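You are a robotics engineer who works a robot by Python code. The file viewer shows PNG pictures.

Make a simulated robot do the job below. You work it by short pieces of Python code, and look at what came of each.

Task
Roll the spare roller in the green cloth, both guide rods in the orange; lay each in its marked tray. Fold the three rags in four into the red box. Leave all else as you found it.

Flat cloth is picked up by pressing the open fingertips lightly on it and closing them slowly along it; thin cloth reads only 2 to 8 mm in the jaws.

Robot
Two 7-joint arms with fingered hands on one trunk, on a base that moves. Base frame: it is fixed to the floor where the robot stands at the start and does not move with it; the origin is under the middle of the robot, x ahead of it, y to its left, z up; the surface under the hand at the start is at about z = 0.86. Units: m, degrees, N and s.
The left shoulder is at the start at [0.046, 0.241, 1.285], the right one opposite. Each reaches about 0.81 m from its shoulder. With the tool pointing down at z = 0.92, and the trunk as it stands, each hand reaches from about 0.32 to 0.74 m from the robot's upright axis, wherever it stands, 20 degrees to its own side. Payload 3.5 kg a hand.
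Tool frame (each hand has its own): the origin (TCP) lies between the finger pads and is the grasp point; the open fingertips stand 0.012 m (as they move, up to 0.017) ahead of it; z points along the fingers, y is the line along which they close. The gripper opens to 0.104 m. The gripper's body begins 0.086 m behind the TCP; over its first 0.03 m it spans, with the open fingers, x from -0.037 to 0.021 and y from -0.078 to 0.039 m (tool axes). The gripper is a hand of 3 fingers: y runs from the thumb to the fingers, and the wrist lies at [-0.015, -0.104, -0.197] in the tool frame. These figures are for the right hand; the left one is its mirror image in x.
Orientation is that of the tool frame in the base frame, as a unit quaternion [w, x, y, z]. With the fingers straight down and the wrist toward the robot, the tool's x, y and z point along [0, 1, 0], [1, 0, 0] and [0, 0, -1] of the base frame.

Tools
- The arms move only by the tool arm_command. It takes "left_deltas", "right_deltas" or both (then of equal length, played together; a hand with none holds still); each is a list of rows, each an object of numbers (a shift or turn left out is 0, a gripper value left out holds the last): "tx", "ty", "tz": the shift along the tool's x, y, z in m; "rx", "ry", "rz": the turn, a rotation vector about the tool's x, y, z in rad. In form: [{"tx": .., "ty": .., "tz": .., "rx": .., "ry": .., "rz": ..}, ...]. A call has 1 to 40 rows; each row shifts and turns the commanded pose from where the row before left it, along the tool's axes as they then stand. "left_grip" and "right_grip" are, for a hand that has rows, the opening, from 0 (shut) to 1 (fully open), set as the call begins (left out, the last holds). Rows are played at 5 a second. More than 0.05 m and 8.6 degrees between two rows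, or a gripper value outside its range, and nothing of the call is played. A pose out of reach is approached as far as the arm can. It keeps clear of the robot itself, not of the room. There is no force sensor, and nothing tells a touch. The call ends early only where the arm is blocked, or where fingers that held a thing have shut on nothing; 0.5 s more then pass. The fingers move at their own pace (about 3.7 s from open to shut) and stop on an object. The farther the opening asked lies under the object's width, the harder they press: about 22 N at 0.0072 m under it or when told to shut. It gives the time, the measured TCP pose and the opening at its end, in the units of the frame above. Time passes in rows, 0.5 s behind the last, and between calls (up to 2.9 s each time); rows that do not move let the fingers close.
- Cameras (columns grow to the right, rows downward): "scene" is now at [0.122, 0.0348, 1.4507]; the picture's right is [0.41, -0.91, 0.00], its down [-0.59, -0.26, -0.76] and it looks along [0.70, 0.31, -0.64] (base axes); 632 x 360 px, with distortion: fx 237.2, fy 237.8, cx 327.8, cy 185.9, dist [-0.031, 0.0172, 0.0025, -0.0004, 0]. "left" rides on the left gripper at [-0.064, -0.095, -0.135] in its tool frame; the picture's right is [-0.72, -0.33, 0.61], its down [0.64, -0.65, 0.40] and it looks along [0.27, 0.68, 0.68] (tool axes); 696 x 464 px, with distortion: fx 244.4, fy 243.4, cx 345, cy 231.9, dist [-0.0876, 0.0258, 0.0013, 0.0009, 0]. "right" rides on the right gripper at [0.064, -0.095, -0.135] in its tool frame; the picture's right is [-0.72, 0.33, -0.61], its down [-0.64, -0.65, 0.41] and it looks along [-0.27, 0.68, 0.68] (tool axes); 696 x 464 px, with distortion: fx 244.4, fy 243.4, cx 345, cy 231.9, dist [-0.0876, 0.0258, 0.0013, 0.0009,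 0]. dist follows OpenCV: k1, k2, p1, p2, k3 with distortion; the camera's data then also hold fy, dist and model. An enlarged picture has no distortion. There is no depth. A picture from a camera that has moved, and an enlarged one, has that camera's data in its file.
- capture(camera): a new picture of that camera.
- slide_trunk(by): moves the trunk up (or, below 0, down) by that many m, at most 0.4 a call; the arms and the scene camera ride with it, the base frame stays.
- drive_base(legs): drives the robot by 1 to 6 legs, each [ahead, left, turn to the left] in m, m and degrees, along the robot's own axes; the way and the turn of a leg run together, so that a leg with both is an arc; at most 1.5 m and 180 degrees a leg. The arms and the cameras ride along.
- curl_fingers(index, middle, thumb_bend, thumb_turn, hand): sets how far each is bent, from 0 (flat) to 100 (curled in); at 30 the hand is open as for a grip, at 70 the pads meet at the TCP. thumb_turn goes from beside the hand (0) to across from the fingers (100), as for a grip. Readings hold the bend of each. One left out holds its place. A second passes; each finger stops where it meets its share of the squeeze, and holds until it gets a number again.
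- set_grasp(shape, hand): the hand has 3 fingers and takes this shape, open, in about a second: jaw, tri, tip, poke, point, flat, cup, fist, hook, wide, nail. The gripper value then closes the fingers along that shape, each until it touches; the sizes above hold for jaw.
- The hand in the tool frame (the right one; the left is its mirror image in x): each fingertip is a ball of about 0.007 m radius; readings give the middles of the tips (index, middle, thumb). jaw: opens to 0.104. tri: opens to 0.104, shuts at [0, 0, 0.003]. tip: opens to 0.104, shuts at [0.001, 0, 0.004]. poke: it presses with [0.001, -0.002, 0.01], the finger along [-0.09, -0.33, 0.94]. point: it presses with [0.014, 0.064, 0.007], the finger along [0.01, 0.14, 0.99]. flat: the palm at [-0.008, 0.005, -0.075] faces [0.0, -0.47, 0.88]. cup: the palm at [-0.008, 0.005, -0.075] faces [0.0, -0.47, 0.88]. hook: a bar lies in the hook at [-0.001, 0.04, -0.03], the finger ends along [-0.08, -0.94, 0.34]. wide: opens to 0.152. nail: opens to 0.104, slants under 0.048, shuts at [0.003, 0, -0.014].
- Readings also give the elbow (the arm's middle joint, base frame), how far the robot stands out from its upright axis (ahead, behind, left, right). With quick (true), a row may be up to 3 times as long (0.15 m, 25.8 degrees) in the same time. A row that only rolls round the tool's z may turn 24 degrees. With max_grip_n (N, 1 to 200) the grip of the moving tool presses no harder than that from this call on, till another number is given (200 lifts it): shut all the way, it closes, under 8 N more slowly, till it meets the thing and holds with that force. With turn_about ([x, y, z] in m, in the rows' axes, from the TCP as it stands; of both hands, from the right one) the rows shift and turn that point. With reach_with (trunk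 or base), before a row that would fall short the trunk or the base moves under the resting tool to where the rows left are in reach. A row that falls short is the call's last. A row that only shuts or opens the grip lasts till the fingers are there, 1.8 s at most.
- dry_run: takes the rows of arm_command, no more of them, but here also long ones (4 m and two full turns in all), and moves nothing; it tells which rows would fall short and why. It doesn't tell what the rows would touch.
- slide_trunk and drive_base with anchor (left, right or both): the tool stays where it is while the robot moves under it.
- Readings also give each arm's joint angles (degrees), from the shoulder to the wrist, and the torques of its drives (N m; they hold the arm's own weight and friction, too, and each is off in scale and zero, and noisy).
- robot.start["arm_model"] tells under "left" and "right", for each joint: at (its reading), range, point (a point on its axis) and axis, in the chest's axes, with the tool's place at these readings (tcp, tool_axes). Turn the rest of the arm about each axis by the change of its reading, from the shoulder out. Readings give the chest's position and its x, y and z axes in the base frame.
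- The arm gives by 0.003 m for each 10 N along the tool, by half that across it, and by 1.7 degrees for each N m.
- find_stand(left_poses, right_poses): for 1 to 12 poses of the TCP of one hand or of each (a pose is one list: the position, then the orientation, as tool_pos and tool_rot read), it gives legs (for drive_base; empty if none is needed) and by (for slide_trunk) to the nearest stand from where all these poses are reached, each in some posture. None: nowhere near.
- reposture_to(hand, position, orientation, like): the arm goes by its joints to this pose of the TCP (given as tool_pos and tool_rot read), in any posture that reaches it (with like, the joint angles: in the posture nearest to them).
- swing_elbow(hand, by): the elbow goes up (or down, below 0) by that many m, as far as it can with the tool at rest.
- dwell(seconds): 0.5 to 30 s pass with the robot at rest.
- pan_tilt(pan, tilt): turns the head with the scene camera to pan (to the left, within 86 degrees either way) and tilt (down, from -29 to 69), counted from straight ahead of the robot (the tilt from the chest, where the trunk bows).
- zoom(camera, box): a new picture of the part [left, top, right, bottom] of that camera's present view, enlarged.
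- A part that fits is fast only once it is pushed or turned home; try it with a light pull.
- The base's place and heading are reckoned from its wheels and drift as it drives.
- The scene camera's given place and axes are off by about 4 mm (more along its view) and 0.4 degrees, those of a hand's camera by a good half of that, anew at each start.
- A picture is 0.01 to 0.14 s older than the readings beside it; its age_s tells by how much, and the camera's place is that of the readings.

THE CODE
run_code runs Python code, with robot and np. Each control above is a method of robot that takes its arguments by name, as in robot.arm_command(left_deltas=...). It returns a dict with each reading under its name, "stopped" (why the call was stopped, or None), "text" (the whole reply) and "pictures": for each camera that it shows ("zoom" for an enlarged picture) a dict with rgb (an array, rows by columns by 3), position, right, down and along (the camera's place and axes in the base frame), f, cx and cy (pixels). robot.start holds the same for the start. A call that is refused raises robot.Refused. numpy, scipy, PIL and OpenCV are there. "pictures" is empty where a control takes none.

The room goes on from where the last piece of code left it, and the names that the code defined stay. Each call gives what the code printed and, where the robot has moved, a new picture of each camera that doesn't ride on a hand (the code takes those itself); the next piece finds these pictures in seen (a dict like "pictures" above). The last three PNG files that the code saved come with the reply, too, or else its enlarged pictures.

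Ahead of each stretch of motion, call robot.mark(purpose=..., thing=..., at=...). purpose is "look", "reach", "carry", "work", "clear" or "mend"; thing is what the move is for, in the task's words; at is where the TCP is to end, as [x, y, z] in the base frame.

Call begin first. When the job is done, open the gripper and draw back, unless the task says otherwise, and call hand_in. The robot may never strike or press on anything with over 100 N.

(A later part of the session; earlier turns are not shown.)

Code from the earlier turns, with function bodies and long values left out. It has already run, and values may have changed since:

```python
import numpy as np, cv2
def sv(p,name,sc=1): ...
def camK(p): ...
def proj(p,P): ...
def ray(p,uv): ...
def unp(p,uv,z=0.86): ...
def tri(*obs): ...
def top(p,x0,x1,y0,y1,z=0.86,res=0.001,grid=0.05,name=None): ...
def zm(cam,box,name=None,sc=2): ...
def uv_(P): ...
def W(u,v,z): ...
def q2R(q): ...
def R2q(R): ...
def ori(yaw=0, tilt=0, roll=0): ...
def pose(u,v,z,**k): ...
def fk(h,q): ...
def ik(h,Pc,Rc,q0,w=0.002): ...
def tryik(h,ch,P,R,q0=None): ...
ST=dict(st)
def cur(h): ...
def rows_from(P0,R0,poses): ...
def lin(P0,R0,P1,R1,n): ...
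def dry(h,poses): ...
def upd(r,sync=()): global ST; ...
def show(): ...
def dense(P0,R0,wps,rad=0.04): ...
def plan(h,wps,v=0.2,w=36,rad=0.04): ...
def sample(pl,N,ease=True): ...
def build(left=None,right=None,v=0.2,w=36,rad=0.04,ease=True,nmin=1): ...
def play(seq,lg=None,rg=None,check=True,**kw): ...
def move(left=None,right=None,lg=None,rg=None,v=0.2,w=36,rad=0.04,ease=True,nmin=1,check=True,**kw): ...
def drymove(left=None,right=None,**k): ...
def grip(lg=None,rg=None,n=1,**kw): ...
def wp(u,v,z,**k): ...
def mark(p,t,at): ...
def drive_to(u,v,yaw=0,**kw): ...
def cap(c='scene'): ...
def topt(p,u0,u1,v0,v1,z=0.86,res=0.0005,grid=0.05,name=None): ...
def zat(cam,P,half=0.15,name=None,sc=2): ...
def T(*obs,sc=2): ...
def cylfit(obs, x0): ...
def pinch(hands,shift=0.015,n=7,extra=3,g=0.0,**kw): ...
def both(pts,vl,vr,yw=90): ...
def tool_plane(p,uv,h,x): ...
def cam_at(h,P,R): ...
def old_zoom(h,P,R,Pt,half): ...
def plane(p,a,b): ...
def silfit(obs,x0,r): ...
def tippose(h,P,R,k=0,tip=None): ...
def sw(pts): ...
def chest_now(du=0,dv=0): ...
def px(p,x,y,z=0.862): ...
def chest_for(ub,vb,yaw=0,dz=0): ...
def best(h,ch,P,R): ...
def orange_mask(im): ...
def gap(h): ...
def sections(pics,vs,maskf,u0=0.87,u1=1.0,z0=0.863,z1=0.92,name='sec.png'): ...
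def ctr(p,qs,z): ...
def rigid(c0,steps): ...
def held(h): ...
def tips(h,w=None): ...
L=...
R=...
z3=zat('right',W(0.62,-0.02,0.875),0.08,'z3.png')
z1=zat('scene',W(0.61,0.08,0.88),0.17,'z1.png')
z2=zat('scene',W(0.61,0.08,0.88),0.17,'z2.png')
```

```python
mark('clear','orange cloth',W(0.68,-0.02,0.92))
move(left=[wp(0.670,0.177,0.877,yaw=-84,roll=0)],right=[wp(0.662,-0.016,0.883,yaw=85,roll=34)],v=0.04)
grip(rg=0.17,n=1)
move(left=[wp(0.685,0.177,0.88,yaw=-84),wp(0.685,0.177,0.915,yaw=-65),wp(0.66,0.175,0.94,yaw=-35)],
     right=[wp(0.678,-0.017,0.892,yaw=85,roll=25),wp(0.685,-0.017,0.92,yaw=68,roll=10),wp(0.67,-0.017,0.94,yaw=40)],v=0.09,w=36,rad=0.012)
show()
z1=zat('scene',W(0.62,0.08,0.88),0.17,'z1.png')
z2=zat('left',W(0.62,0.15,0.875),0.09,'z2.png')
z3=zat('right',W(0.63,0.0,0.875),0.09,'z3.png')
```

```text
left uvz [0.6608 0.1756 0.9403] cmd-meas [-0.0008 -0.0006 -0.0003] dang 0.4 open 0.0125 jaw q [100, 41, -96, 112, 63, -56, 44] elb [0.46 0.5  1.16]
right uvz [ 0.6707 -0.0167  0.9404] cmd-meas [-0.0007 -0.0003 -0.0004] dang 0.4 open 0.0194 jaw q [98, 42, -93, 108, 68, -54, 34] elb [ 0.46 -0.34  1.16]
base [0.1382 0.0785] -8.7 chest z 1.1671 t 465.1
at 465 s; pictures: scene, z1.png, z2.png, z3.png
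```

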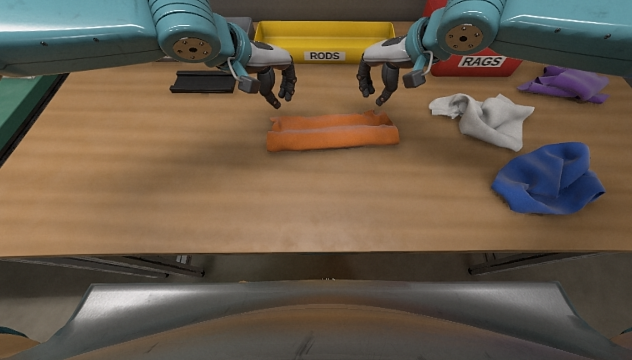

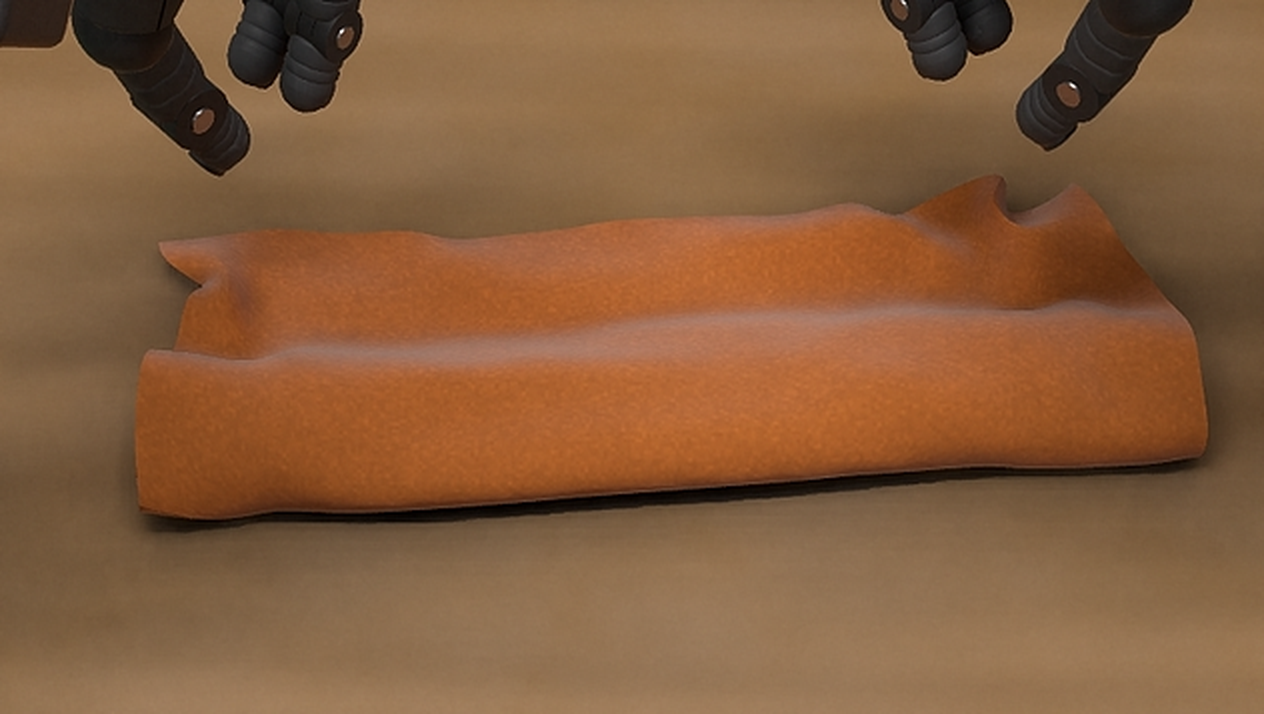

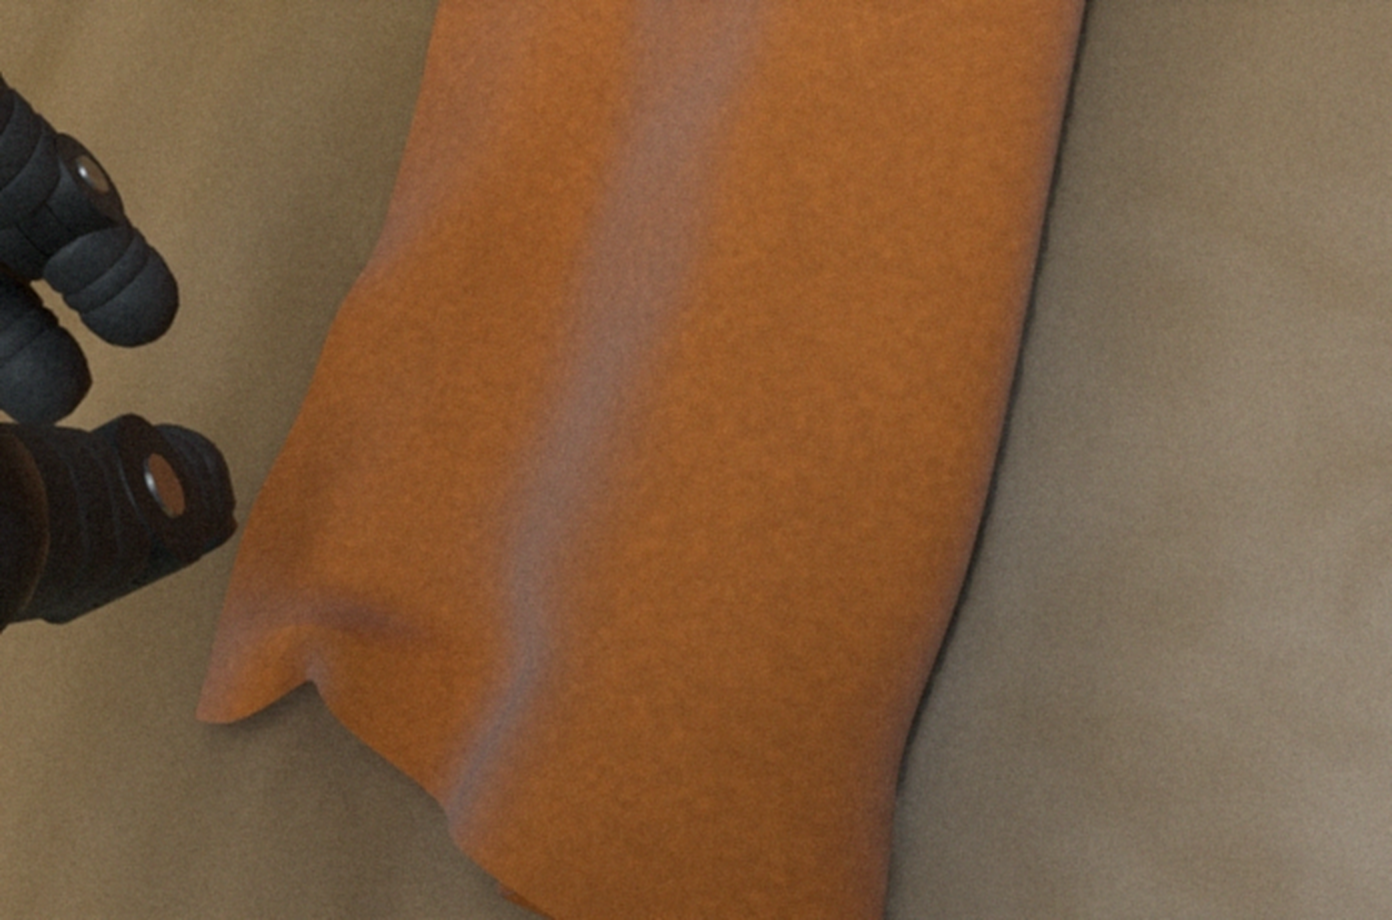

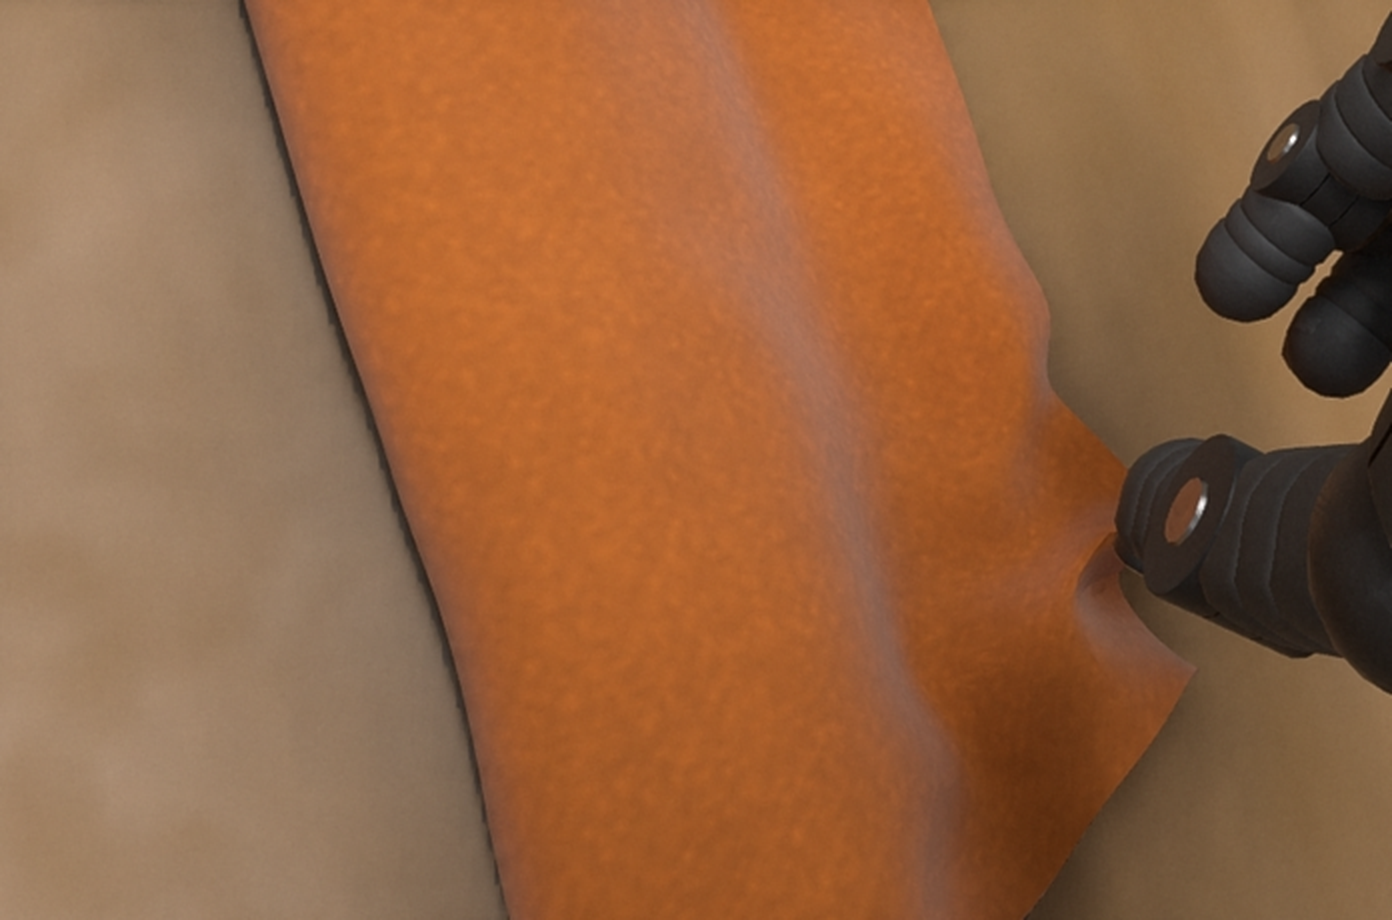

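```python
print([np.round(uv_(p['position']),3) for p in (z1,z2,z3)])
for q in [(1083,20),(1030,300),(975,550),(920,700),(888,880)]:
    print('Lnear',q,[np.round(px(z2,*q,z=z)[:2],4).tolist() for z in (0.87,0.875)])
for q in [(690,80),(620,300),(550,500),(525,640),(460,820)]:
    print('Lridge',q,[np.round(px(z2,*q,z=z)[:2],4).tolist() for z in (0.878,0.883)])
for q in [(248,10),(330,280),(440,590),(510,900)]:
    print('Rnear',q,[np.round(px(z3,*q,z=z)[:2],4).tolist() for z in (0.87,0.875)])
for q in [(690,60),(790,330),(860,550),(930,760)]:
    print('Rridge',q,[np.round(px(z3,*q,z=z)[:2],4).tolist() for z in (0.878,0.883)])
for q in [(310,350),(500,342),(800,318),(950,312)]:
    print('Sridge',q,[np.round(px(z1,*q,z=z)[:2],4).tolist() for z in (0.878,0.883)])
for q in [(140,510),(300,510),(600,497),(950,468),(1205,455)]:
    print('Snear',q,[np.round(px(z1,*q,z=z)[:2],4).tolist() for z in (0.868,0.873)])
for q in [(300,230),(650,218),(900,213)]:
    print('tail',q,np.round(px(z1,*q,z=0.864),3))
```

```text
[array([0.287, 0.082, 1.298]), array([0.546, 0.178, 1.074]), array([ 0.556, -0.029,  1.076])]
Lnear (1083, 20) [[0.5894, 0.0758], [0.5883, 0.0783]]
Lnear (1030, 300) [[0.5857, 0.1162], [0.5847, 0.1178]]
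Lnear (975, 550) [[0.5834, 0.1493], [0.5825, 0.15]]
Lnear (920, 700) [[0.5842, 0.1689], [0.5833, 0.1691]]
Lnear (888, 880) [[0.582, 0.1897], [0.5811, 0.1894]]
Lridge (690, 80) [[0.6339, 0.0958], [0.6316, 0.0979]]
Lridge (620, 300) [[0.6323, 0.132], [0.6301, 0.1331]]
Lridge (550, 500) [[0.6318, 0.1631], [0.6296, 0.1635]]
Lridge (525, 640) [[0.6283, 0.1824], [0.6262, 0.1823]]
Lridge (460, 820) [[0.6282, 0.2078], [0.6261, 0.2071]]
Rnear (248, 10) [[0.5854, 0.0728], [0.5847, 0.0703]]
Rnear (330, 280) [[0.5887, 0.0342], [0.5879, 0.0326]]
Rnear (440, 590) [[0.5938, -0.0073], [0.5929, -0.0078]]
Rnear (510, 900) [[0.5947, -0.0441], [0.5937, -0.0437]]
Rridge (690, 60) [[0.6366, 0.0577], [0.6345, 0.0555]]
Rridge (790, 330) [[0.6406, 0.0137], [0.6385, 0.0126]]
Rridge (860, 550) [[0.6421, -0.0193], [0.6399, -0.0196]]
Rridge (930, 760) [[0.6438, -0.049], [0.6416, -0.0485]]
Sridge (310, 350) [[0.6276, 0.1703], [0.6236, 0.1693]]
Sridge (500, 342) [[0.6305, 0.118], [0.6264, 0.1175]]
Sridge (800, 318) [[0.639, 0.0346], [0.6348, 0.0352]]
Sridge (950, 312) [[0.6411, -0.0073], [0.6369, -0.0063]]
Snear (140, 510) [[0.5814, 0.2144], [0.578, 0.2128]]
Snear (300, 510) [[0.5815, 0.1711], [0.5781, 0.1701]]
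Snear (600, 497) [[0.5858, 0.0901], [0.5823, 0.09]]
Snear (950, 468) [[0.5955, -0.0056], [0.5919, -0.0045]]
Snear (1205, 455) [[0.5999, -0.0759], [0.5963, -0.074]]
tail (300, 230) [0.684 0.18  0.864]
tail (650, 218) [0.688 0.076 0.864]
tail (900, 213) [0.69  0.002 0.864]
at 465 s; pictures: none, as the robot has not moved
```

```python
mark('reach','guide rods rolled in the orange cloth',W(0.609,0.165,0.90))
r=robot.drive_base(legs=[[0.034,0.004,0]],anchor='both'); upd(r,sync=('left','right')); print(r['stopped'])
upd(robot.set_grasp(shape='tip',hand='left')); upd(robot.set_grasp(shape='tip',hand='right'))
move(left=[wp(0.62,0.166,0.928,yaw=-3),wp(0.609,0.165,0.908,yaw=1)],right=[wp(0.632,-0.012,0.928,yaw=10),wp(0.620,-0.011,0.908,yaw=5)],lg=0.6,rg=0.6,v=0.08,w=30,nmin=7)
show()
z1=zat('scene',W(0.62,0.08,0.88),0.17,'z1.png')
z2=zat('left',W(0.61,0.16,0.88),0.07,'z2.png')
z3=zat('right',W(0.62,-0.01,0.88),0.07,'z3.png')
```

```text
None
left uvz [0.6095 0.1652 0.9076] cmd-meas [-0.0005 -0.0002  0.0004] dang 0.4 open 0.0626 tip q [93, 31, -97, 130, 43, -93, 101] elb [0.52 0.46 1.13]
right uvz [ 0.6207 -0.0109  0.9075] cmd-meas [-0.0007 -0.0001  0.0005] dang 0.2 open 0.0634 tip q [92, 37, -95, 130, 42, -87, 91] elb [ 0.51 -0.31  1.13]
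base [0.1724 0.0839] -9.0 chest z 1.1662 t 470.8
at 471 s; pictures: scene, z1.png, z2.png, z3.png
```

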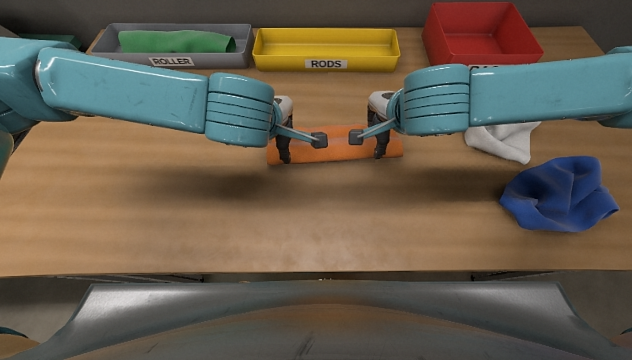

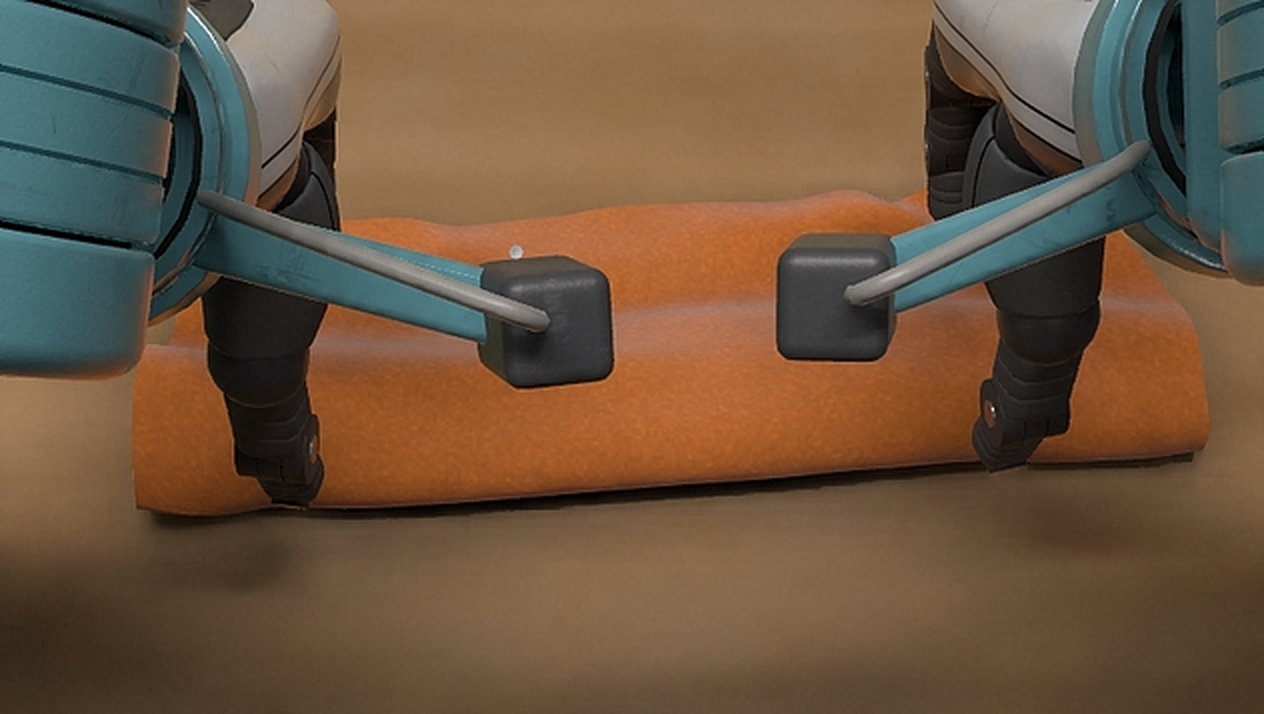

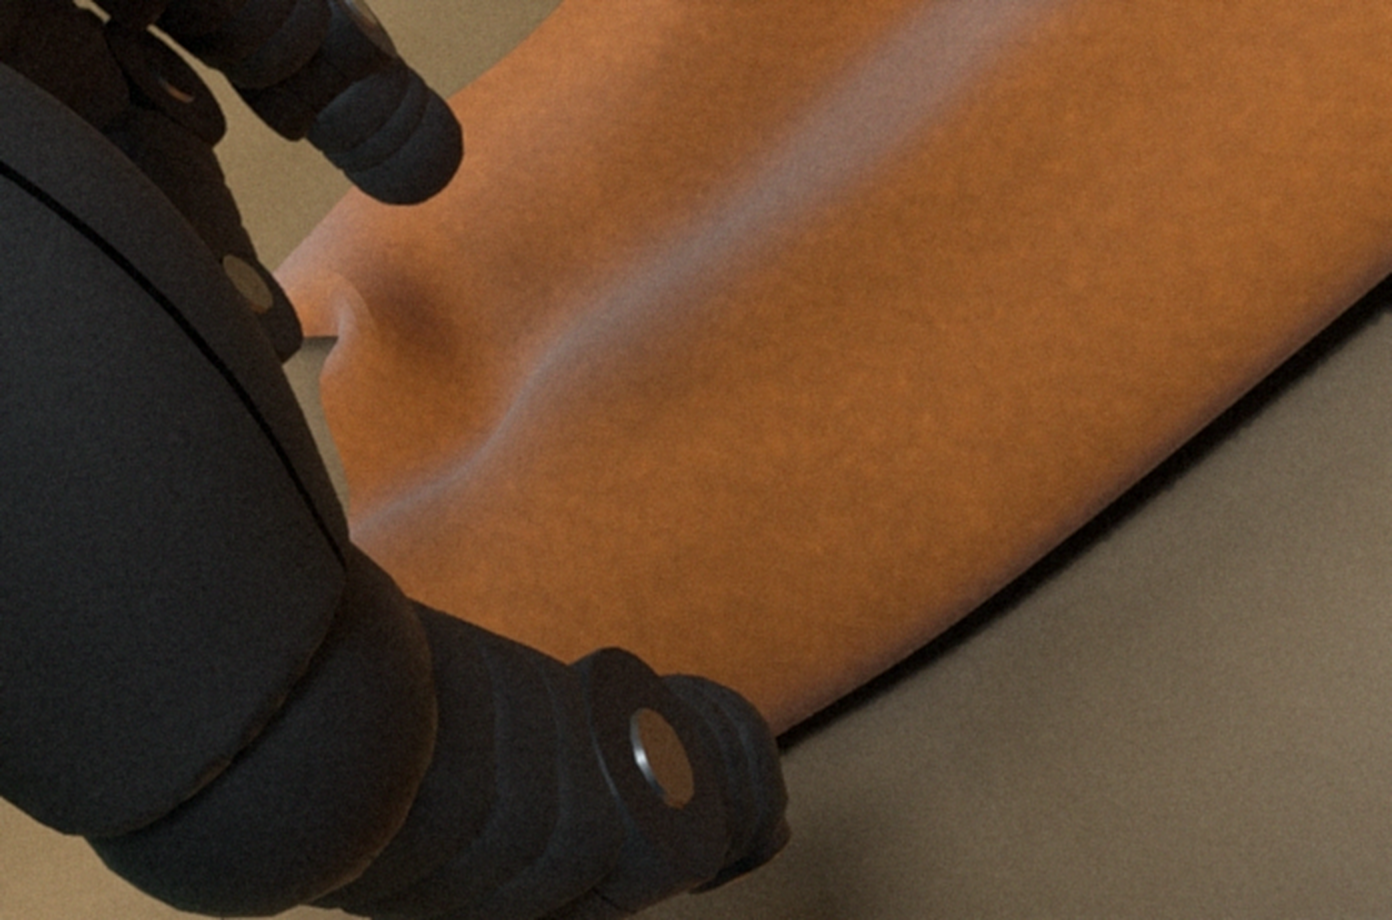

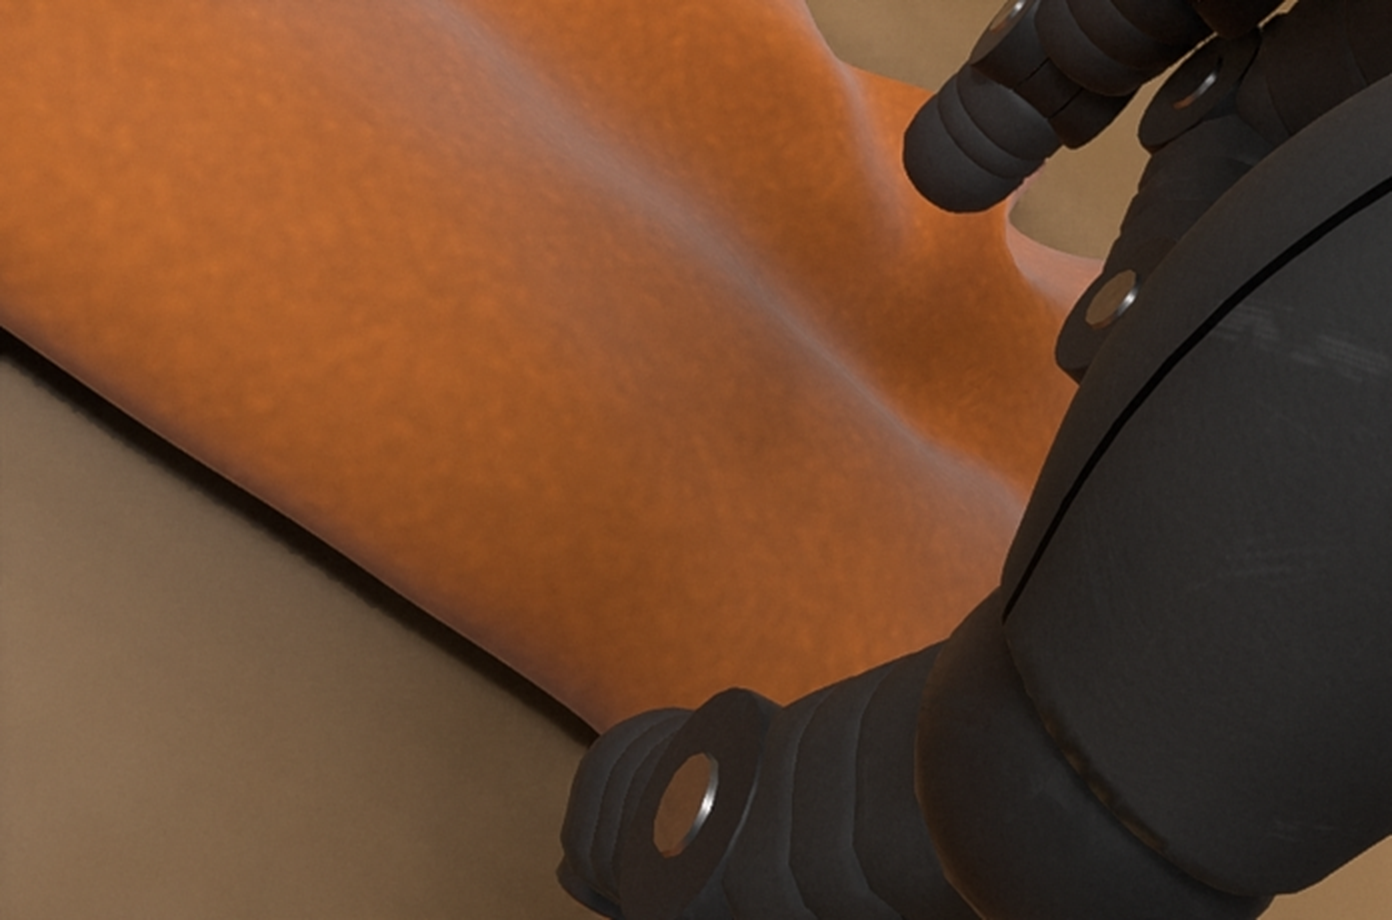

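```python
for q in [(1380,280),(1000,590),(790,730)]:
    print('Lnear',q,np.round(px(z2,*q,z=0.871),4))
for q in [(800,170),(560,350),(470,470)]:
    print('Lridge',q,np.round(px(z2,*q,z=0.88),4))
for q in [(10,330),(400,590),(595,728)]:
    print('Rnear',q,np.round(px(z3,*q,z=0.871),4))
for q in [(620,180),(790,330),(930,450)]:
    print('Rridge',q,np.round(px(z3,*q,z=0.88),4))
zt=zat('scene',W(0.93,0.087,0.89),0.24,'zt.png')
YW=-2
def carry_wps(cl,cr):
    L=[wp(cl[0]+0.004,cl[1],0.905,yaw=YW,tilt=0),wp(0.68,cl[1]+0.004,0.945,yaw=YW-1,tilt=2),wp(0.85,cl[1]+0.011,0.947,yaw=YW-2,tilt=8),wp(0.897,cl[1]+0.011,0.936,yaw=YW-2,tilt=10),wp(0.922,cl[1]+0.011,0.907,yaw=YW-2,tilt=10),wp(0.938,cl[1]+0.011,0.886,yaw=YW-2,tilt=10)]
    R=[wp(cr[0]+0.004,cr[1],0.905,yaw=YW,tilt=0),wp(0.688,cr[1]+0.004,0.945,yaw=YW-1,tilt=2),wp(0.851,cr[1]+0.0106,0.947,yaw=YW-2,tilt=8),wp(0.896,cr[1]+0.0106,0.936,yaw=YW-2,tilt=10),wp(0.920,cr[1]+0.0106,0.907,yaw=YW-2,tilt=10),wp(0.936,cr[1]+0.0106,0.886,yaw=YW-2,tilt=10)]
    return L,R
L,R=carry_wps((0.609,0.166),(0.620,-0.012))
r=drymove(left=[wp(0.609,0.166,0.875,yaw=YW)]+L+[wp(0.94,0.177,0.877,yaw=YW-2,tilt=10)],right=[wp(0.620,-0.012,0.875,yaw=YW)]+R+[wp(0.938,-0.0014,0.877,yaw=YW-2,tilt=10)]); print(r if not isinstance(r,dict) else r['text'])
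```

```text
Lnear (1380, 280) [0.5877 0.0968 0.871 ]
Lnear (1000, 590) [0.5837 0.1414 0.871 ]
Lnear (790, 730) [0.5838 0.1671 0.871 ]
Lridge (800, 170) [0.6296 0.1342 0.88  ]
Lridge (560, 350) [0.6304 0.1687 0.88  ]
Lridge (470, 470) [0.625 0.185 0.88 ]
Rnear (10, 330) [0.5867 0.0494 0.871 ]
Rnear (400, 590) [0.5913 0.0063 0.871 ]
Rnear (595, 728) [ 0.5932 -0.0181  0.871 ]
Rridge (620, 180) [0.6374 0.0157 0.88  ]
Rridge (790, 330) [ 0.6382 -0.0103  0.88  ]
Rridge (930, 450) [ 0.6393 -0.0326  0.88  ]
every row is in reach
left fingertips at the last pose, as now bent (base frame): [[0.994, 0.019, 0.88], [0.947, 0.039, 0.923], [0.919, 0.036, 0.868]]
right fingertips at the last pose, as now bent (base frame): [[0.964, -0.157, 0.88], [0.913, -0.154, 0.923], [0.89, -0.14, 0.867]]
at 471 s; pictures: scene, zt.png
```

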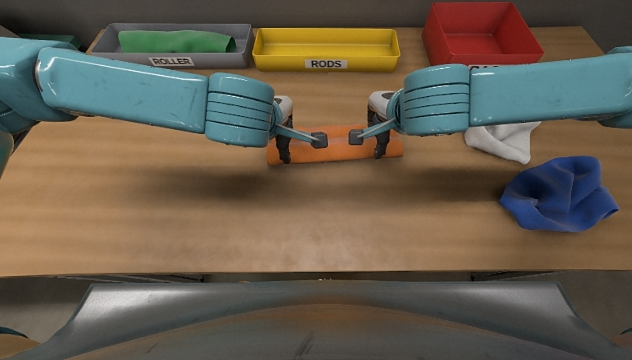

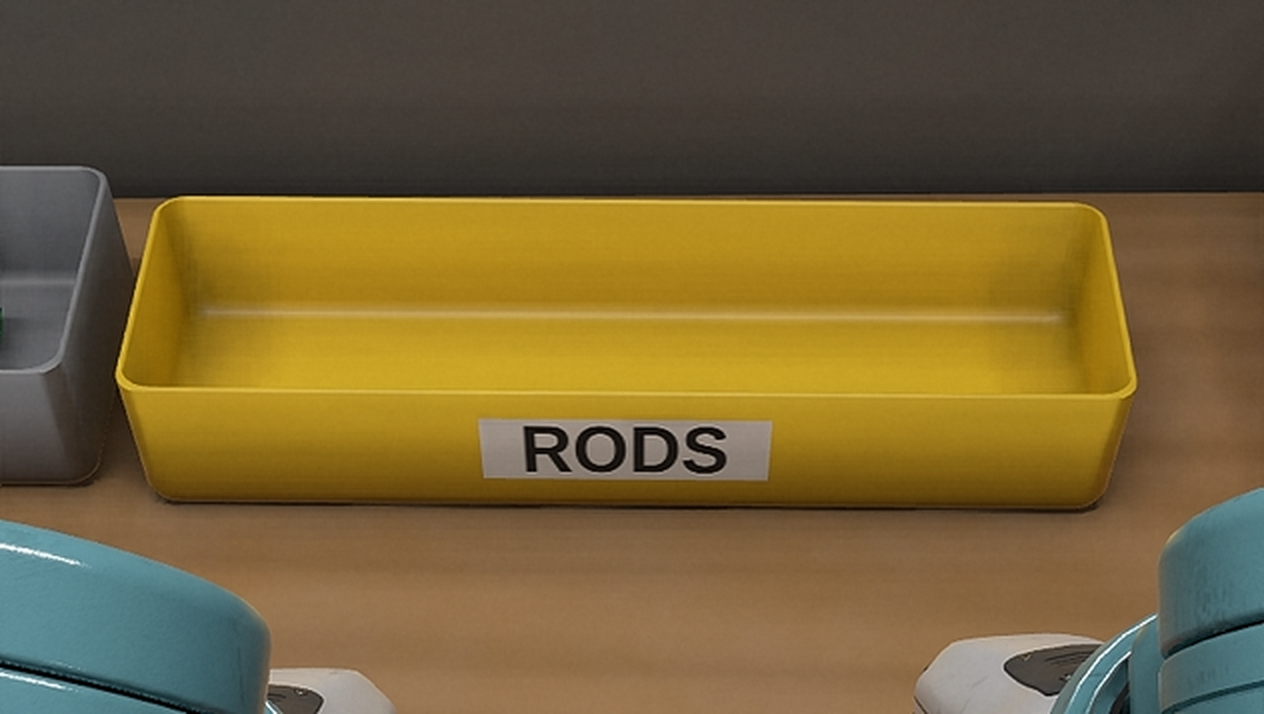

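```python
for q in [(140,388),(1120,396),(180,197),(1085,203)]:
    print(q,np.round(px(zt,*q,z=0.907),3))
def span(h):
    ft=np.array(ST[h+'_fingertips']); return round(float(ft[0,1]-ft[2,1]),4)
def carry_wps(cl,cr):
    L=[wp(0.68,cl[1]+0.004,0.945,yaw=YW-1,tilt=2),wp(0.85,cl[1]+0.011,0.947,yaw=YW-3.5,tilt=8),wp(0.897,cl[1]+0.011,0.936,yaw=YW-4,tilt=10),wp(0.922,cl[1]+0.011,0.907,yaw=YW-4,tilt=10),wp(0.939,cl[1]+0.011,0.887,yaw=YW-4,tilt=10)]
    R=[wp(0.688,cr[1]+0.004,0.945,yaw=YW-1,tilt=2),wp(0.851,cr[1]+0.0106,0.947,yaw=YW-3.5,tilt=8),wp(0.896,cr[1]+0.0106,0.936,yaw=YW-4,tilt=10),wp(0.920,cr[1]+0.0106,0.907,yaw=YW-4,tilt=10),wp(0.937,cr[1]+0.0106,0.887,yaw=YW-4,tilt=10)]
    return L,R
cl,cr=(0.609,0.166),(0.6185,-0.012)
mark('reach','guide rods rolled in the orange cloth',W(cl[0],cl[1],0.8748))
move(left=[wp(*cl,0.895,yaw=YW),wp(*cl,0.8748,yaw=YW)],right=[wp(*cr,0.895,yaw=YW),wp(*cr,0.8748,yaw=YW)],v=0.06,rad=0.005)
print(gap('left'),gap('right'))
grip(lg=0,rg=0,n=2,max_grip_n=12)
s0=(span('left'),span('right')); print(s0, gap('left'),gap('right')); show()
g2=zat('left',W(0.61,0.16,0.88),0.07,'g2.png'); g3=zat('right',W(0.62,-0.01,0.88),0.07,'g3.png'); g1=zat('scene',W(0.62,0.08,0.88),0.17,'g1.png')
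ok=all(0.044<s<0.060 for s in s0)
print('ok',ok)
if ok:
    mark('carry','guide rods rolled in the orange cloth',W(0.94,0.177,0.882))
    move(left=[wp(cl[0]+0.004,cl[1],0.905,yaw=YW)],right=[wp(cr[0]+0.004,cr[1],0.905,yaw=YW)],v=0.07)
    s1=(span('left'),span('right')); print(s1)
    g2=zat('left',W(0.61,0.16,0.90),0.07,'g2.png'); g3=zat('right',W(0.62,-0.01,0.90),0.07,'g3.png'); g1=zat('scene',W(0.62,0.08,0.90),0.17,'g1.png')
    if all(0.042<s<0.060 for s in s1):
        L,R=carry_wps(cl,cr)
        move(left=L,right=R,v=0.14,rad=0.025)
        print(span('left'),span('right'),gap('left'),gap('right')); show()
        g2=zat('left',W(0.93,0.16,0.88),0.07,'g2.png'); g3=zat('right',W(0.93,0.01,0.88),0.07,'g3.png'); g1=zat('scene',W(0.93,0.087,0.89),0.22,'g1.png')
```

```text
(140, 388) [0.88  0.27  0.907]
(1120, 396) [ 0.876 -0.091  0.907]
(180, 197) [0.996 0.27  0.907]
(1085, 203) [ 0.993 -0.092  0.907]
9.999999999998899e-05 -9.999999999998899e-05
(0.0466, 0.0441) -9.999999999998899e-05 -0.00019999999999997797
left uvz [0.6097 0.1659 0.8749] cmd-meas [-0.0007  0.0001 -0.0001] dang 0.4 open 0.0298 tip q [90, 32, -101, 128, 37, -88, 100] elb [0.52 0.46 1.12]
right uvz [ 0.619 -0.012  0.875] cmd-meas [-0.0005  0.     -0.0002] dang 0.3 open 0.0261 tip q [86, 35, -97, 128, 36, -90, 98] elb [ 0.51 -0.3   1.1 ]
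base [0.1724 0.0839] -9.0 chest z 1.1681 t 474.9
ok True
(0.0466, 0.0446)
STOPPED: stopped in row 15 (right hand): the arm was blocked; the commanded pose is now the measured one
time_s: 485.8
left_tool_pos: [0.9509, 0.0263, 0.9252]
left_tool_rot: [0.067, 0.793, 0.604, 0.04]
left_opening: 0.0306
left_shape: tip
left_bend: [59.0, 100.0, 55.0, 100.0]
left_fingertips: [[0.0002, 0.0213, 0.0039], [0.0089, -0.0021, -0.0588], [-0.001, -0.025, 0.0029]]
left_joint angles: [91.8, 4.0, -86.3, 33.6, 60.7, -44.2, 33.6]
left_joint torques: [8.94, -0.16, 0.59, 0.24, 0.2, -0.27, -0.09]
left_elbow: [0.595, 0.229, 1.127]
right_tool_pos: [0.9218, -0.1452, 0.9235]
right_tool_rot: [0.06, 0.791, 0.606, 0.051]
right_opening: 0.0275
right_shape: tip
right_bend: [60.0, 100.0, 58.0, 100.0]
righ
Traceback (most recent call last):
  File "code185", line 25, in <module>
    move(left=L,right=R,v=0.14,rad=0.025)
    ~~~~^^^^^^^^^^^^^^^^^^^^^^^^^^^^^^^^^
  File "code10", line 64, in move
    return play(build(left,right,v,w,rad,ease,nmin),lg,rg,check,**kw)
  File "code10", line 61, in play
    raise RuntimeError('stopped')
RuntimeError: stopped
at 486 s; pictures: scene, g2.png, g3.png, g1.png
```

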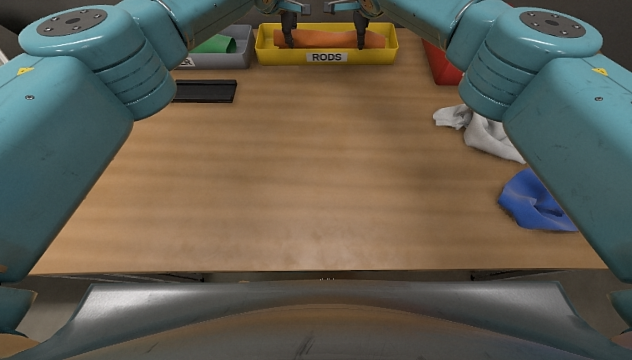

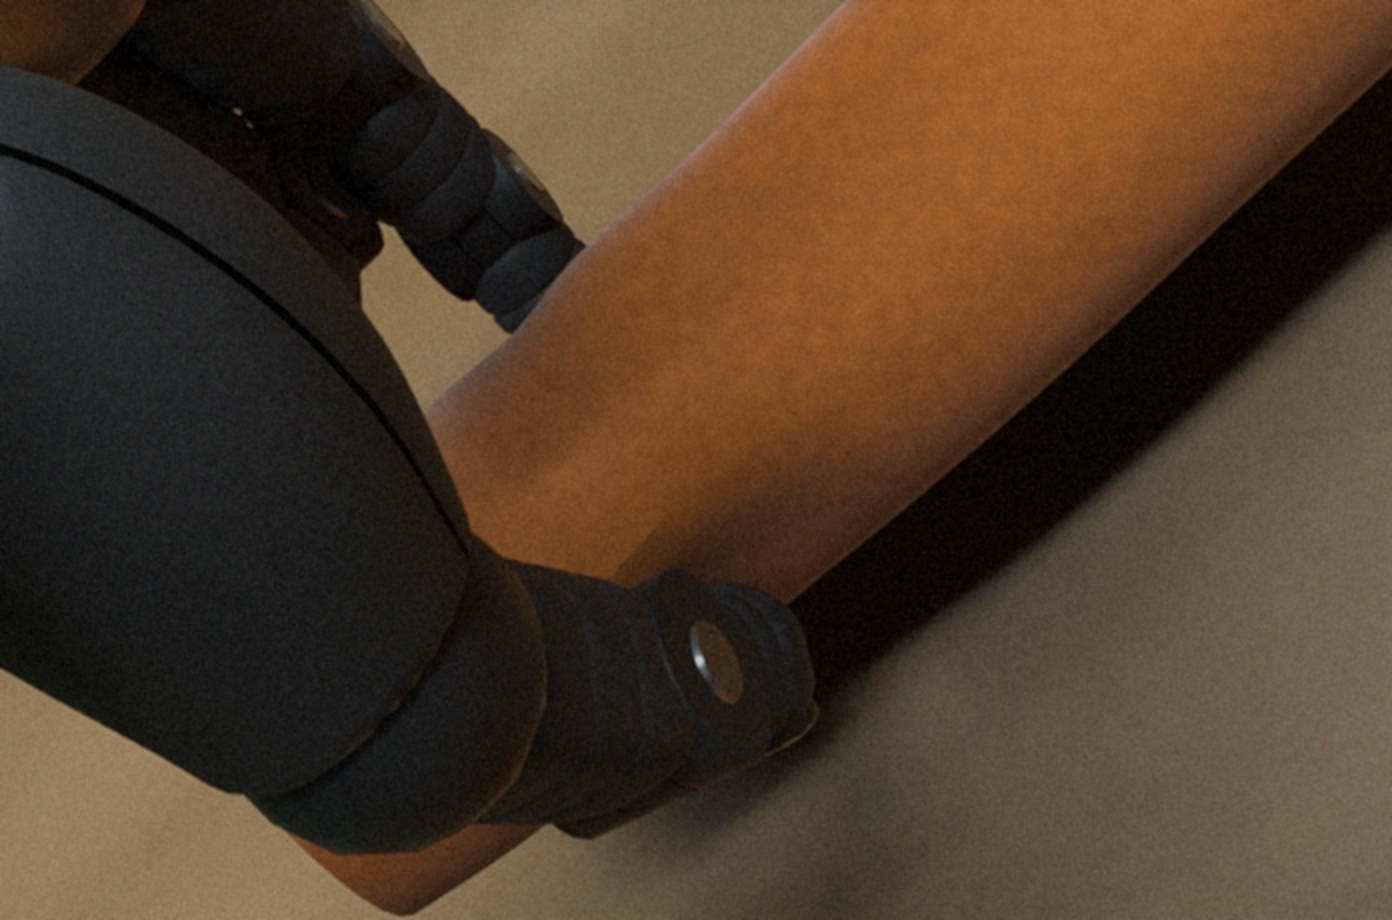

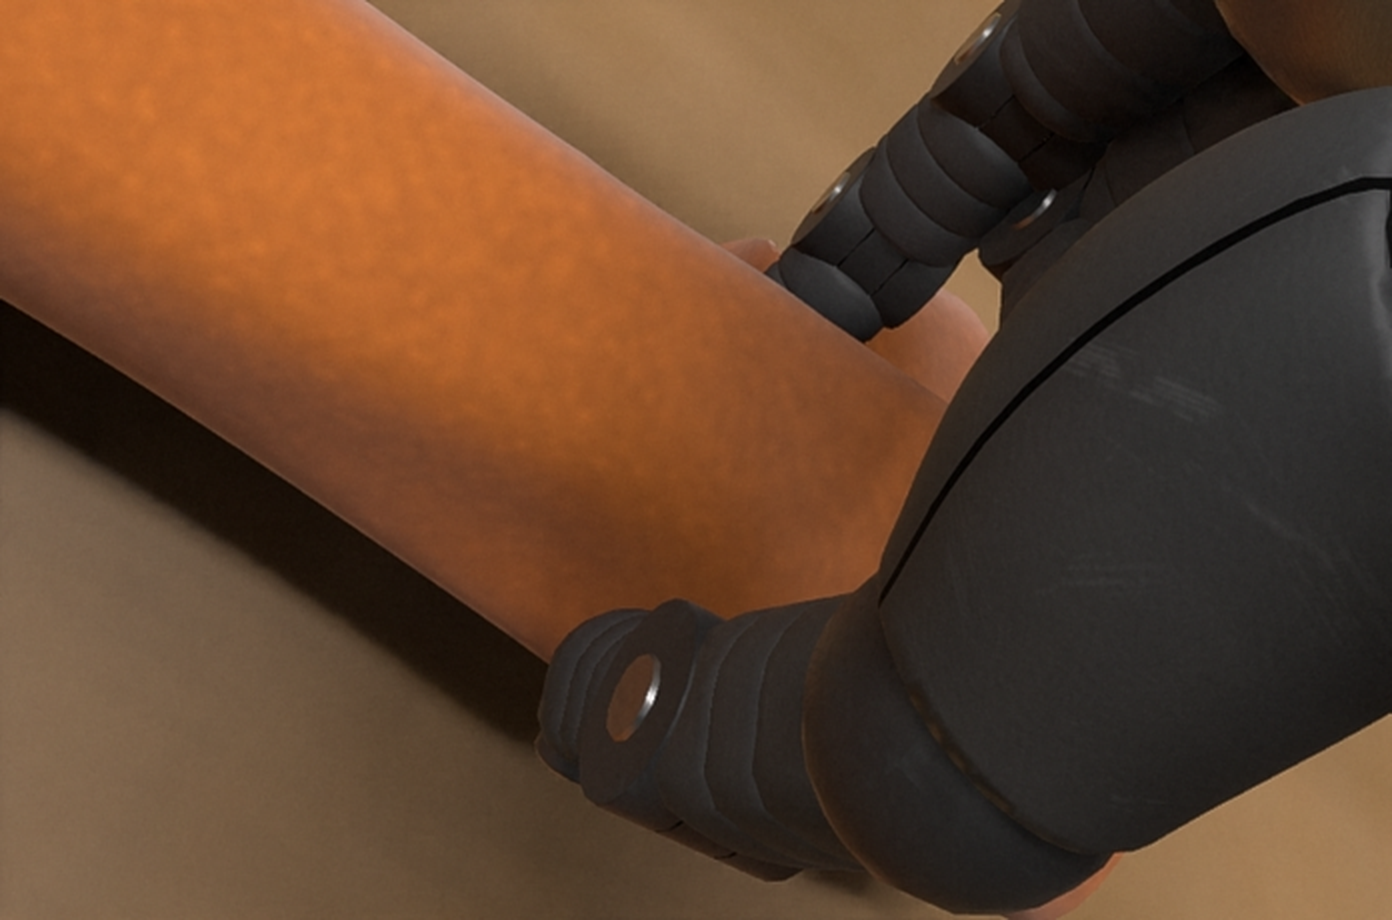

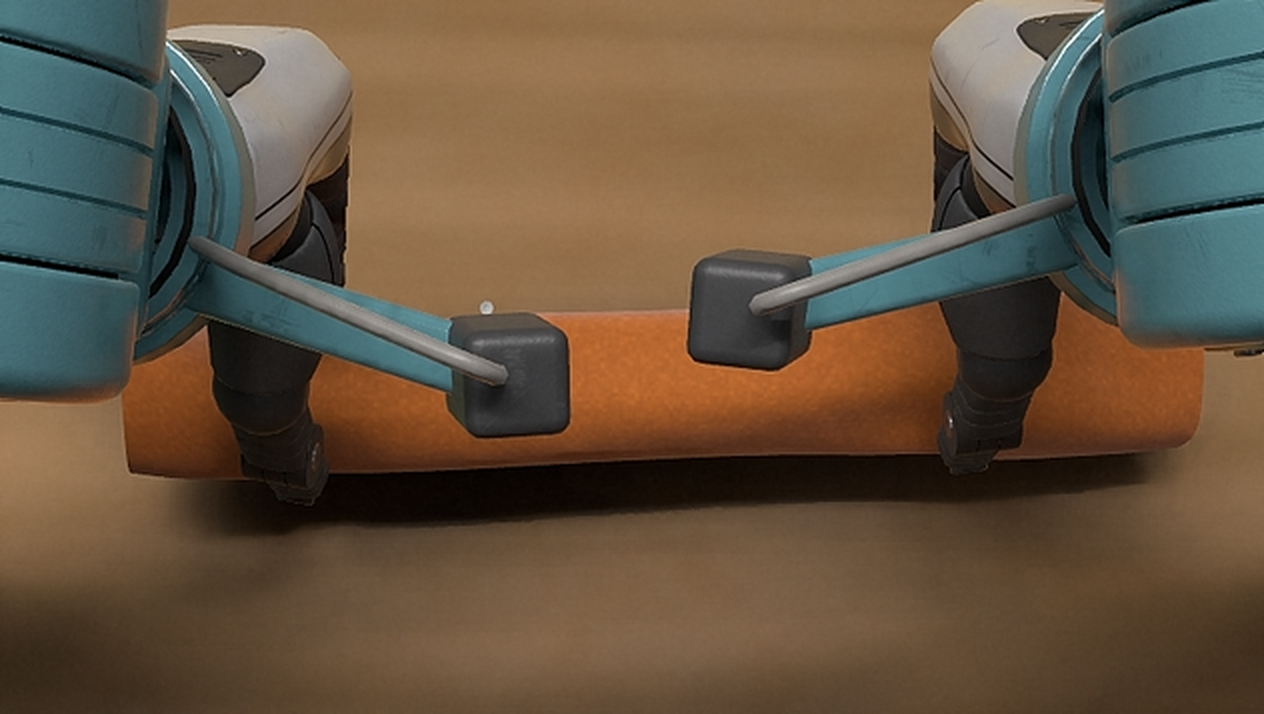

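```python
show(); print(span('left'),span('right')); print(ST['text'][:200])
for h in ('left','right'): print(h,np.round(tips(h),4))
g2=zat('left',W(0.92,0.15,0.90),0.09,'g2.png'); g3=zat('right',W(0.92,0.02,0.90),0.09,'g3.png'); g1=zat('scene',W(0.93,0.087,0.89),0.24,'g1.png')
```

```text
left uvz [0.9351 0.1747 0.9252] cmd-meas [0. 0. 0.] dang 0.0 open 0.0306 tip q [92, 4, -86, 34, 61, -44, 34] elb [0.55 0.32 1.13]
right uvz [9.332e-01 8.000e-04 9.235e-01] cmd-meas [0. 0. 0.] dang 0.0 open 0.0275 tip q [92, 0, -86, 32, 48, -52, 52] elb [ 0.55 -0.13  1.13]
base [0.1727 0.0839] -9.0 chest z 1.1674 t 485.8
0.0463 0.0449
time_s: 485.8
left_tool_pos: [0.9509, 0.0263, 0.9252]
left_tool_rot: [0.067, 0.793, 0.604, 0.04]
left_opening: 0.0306
left_shape: tip
left_bend: [59.0, 100.0, 55.0, 100.0]
left_fingertips: [[0.0002, 0
left [[0.9566 0.1725 0.9246]
 [0.9251 0.1858 0.9828]
 [0.9109 0.1764 0.9185]]
right [[ 9.526e-01 -1.100e-03  9.218e-01]
 [ 9.216e-01 -7.400e-03  9.815e-01]
 [ 9.076e-01 -6.000e-04  9.176e-01]]
at 491 s; pictures: g2.png, g3.png, g1.png
```

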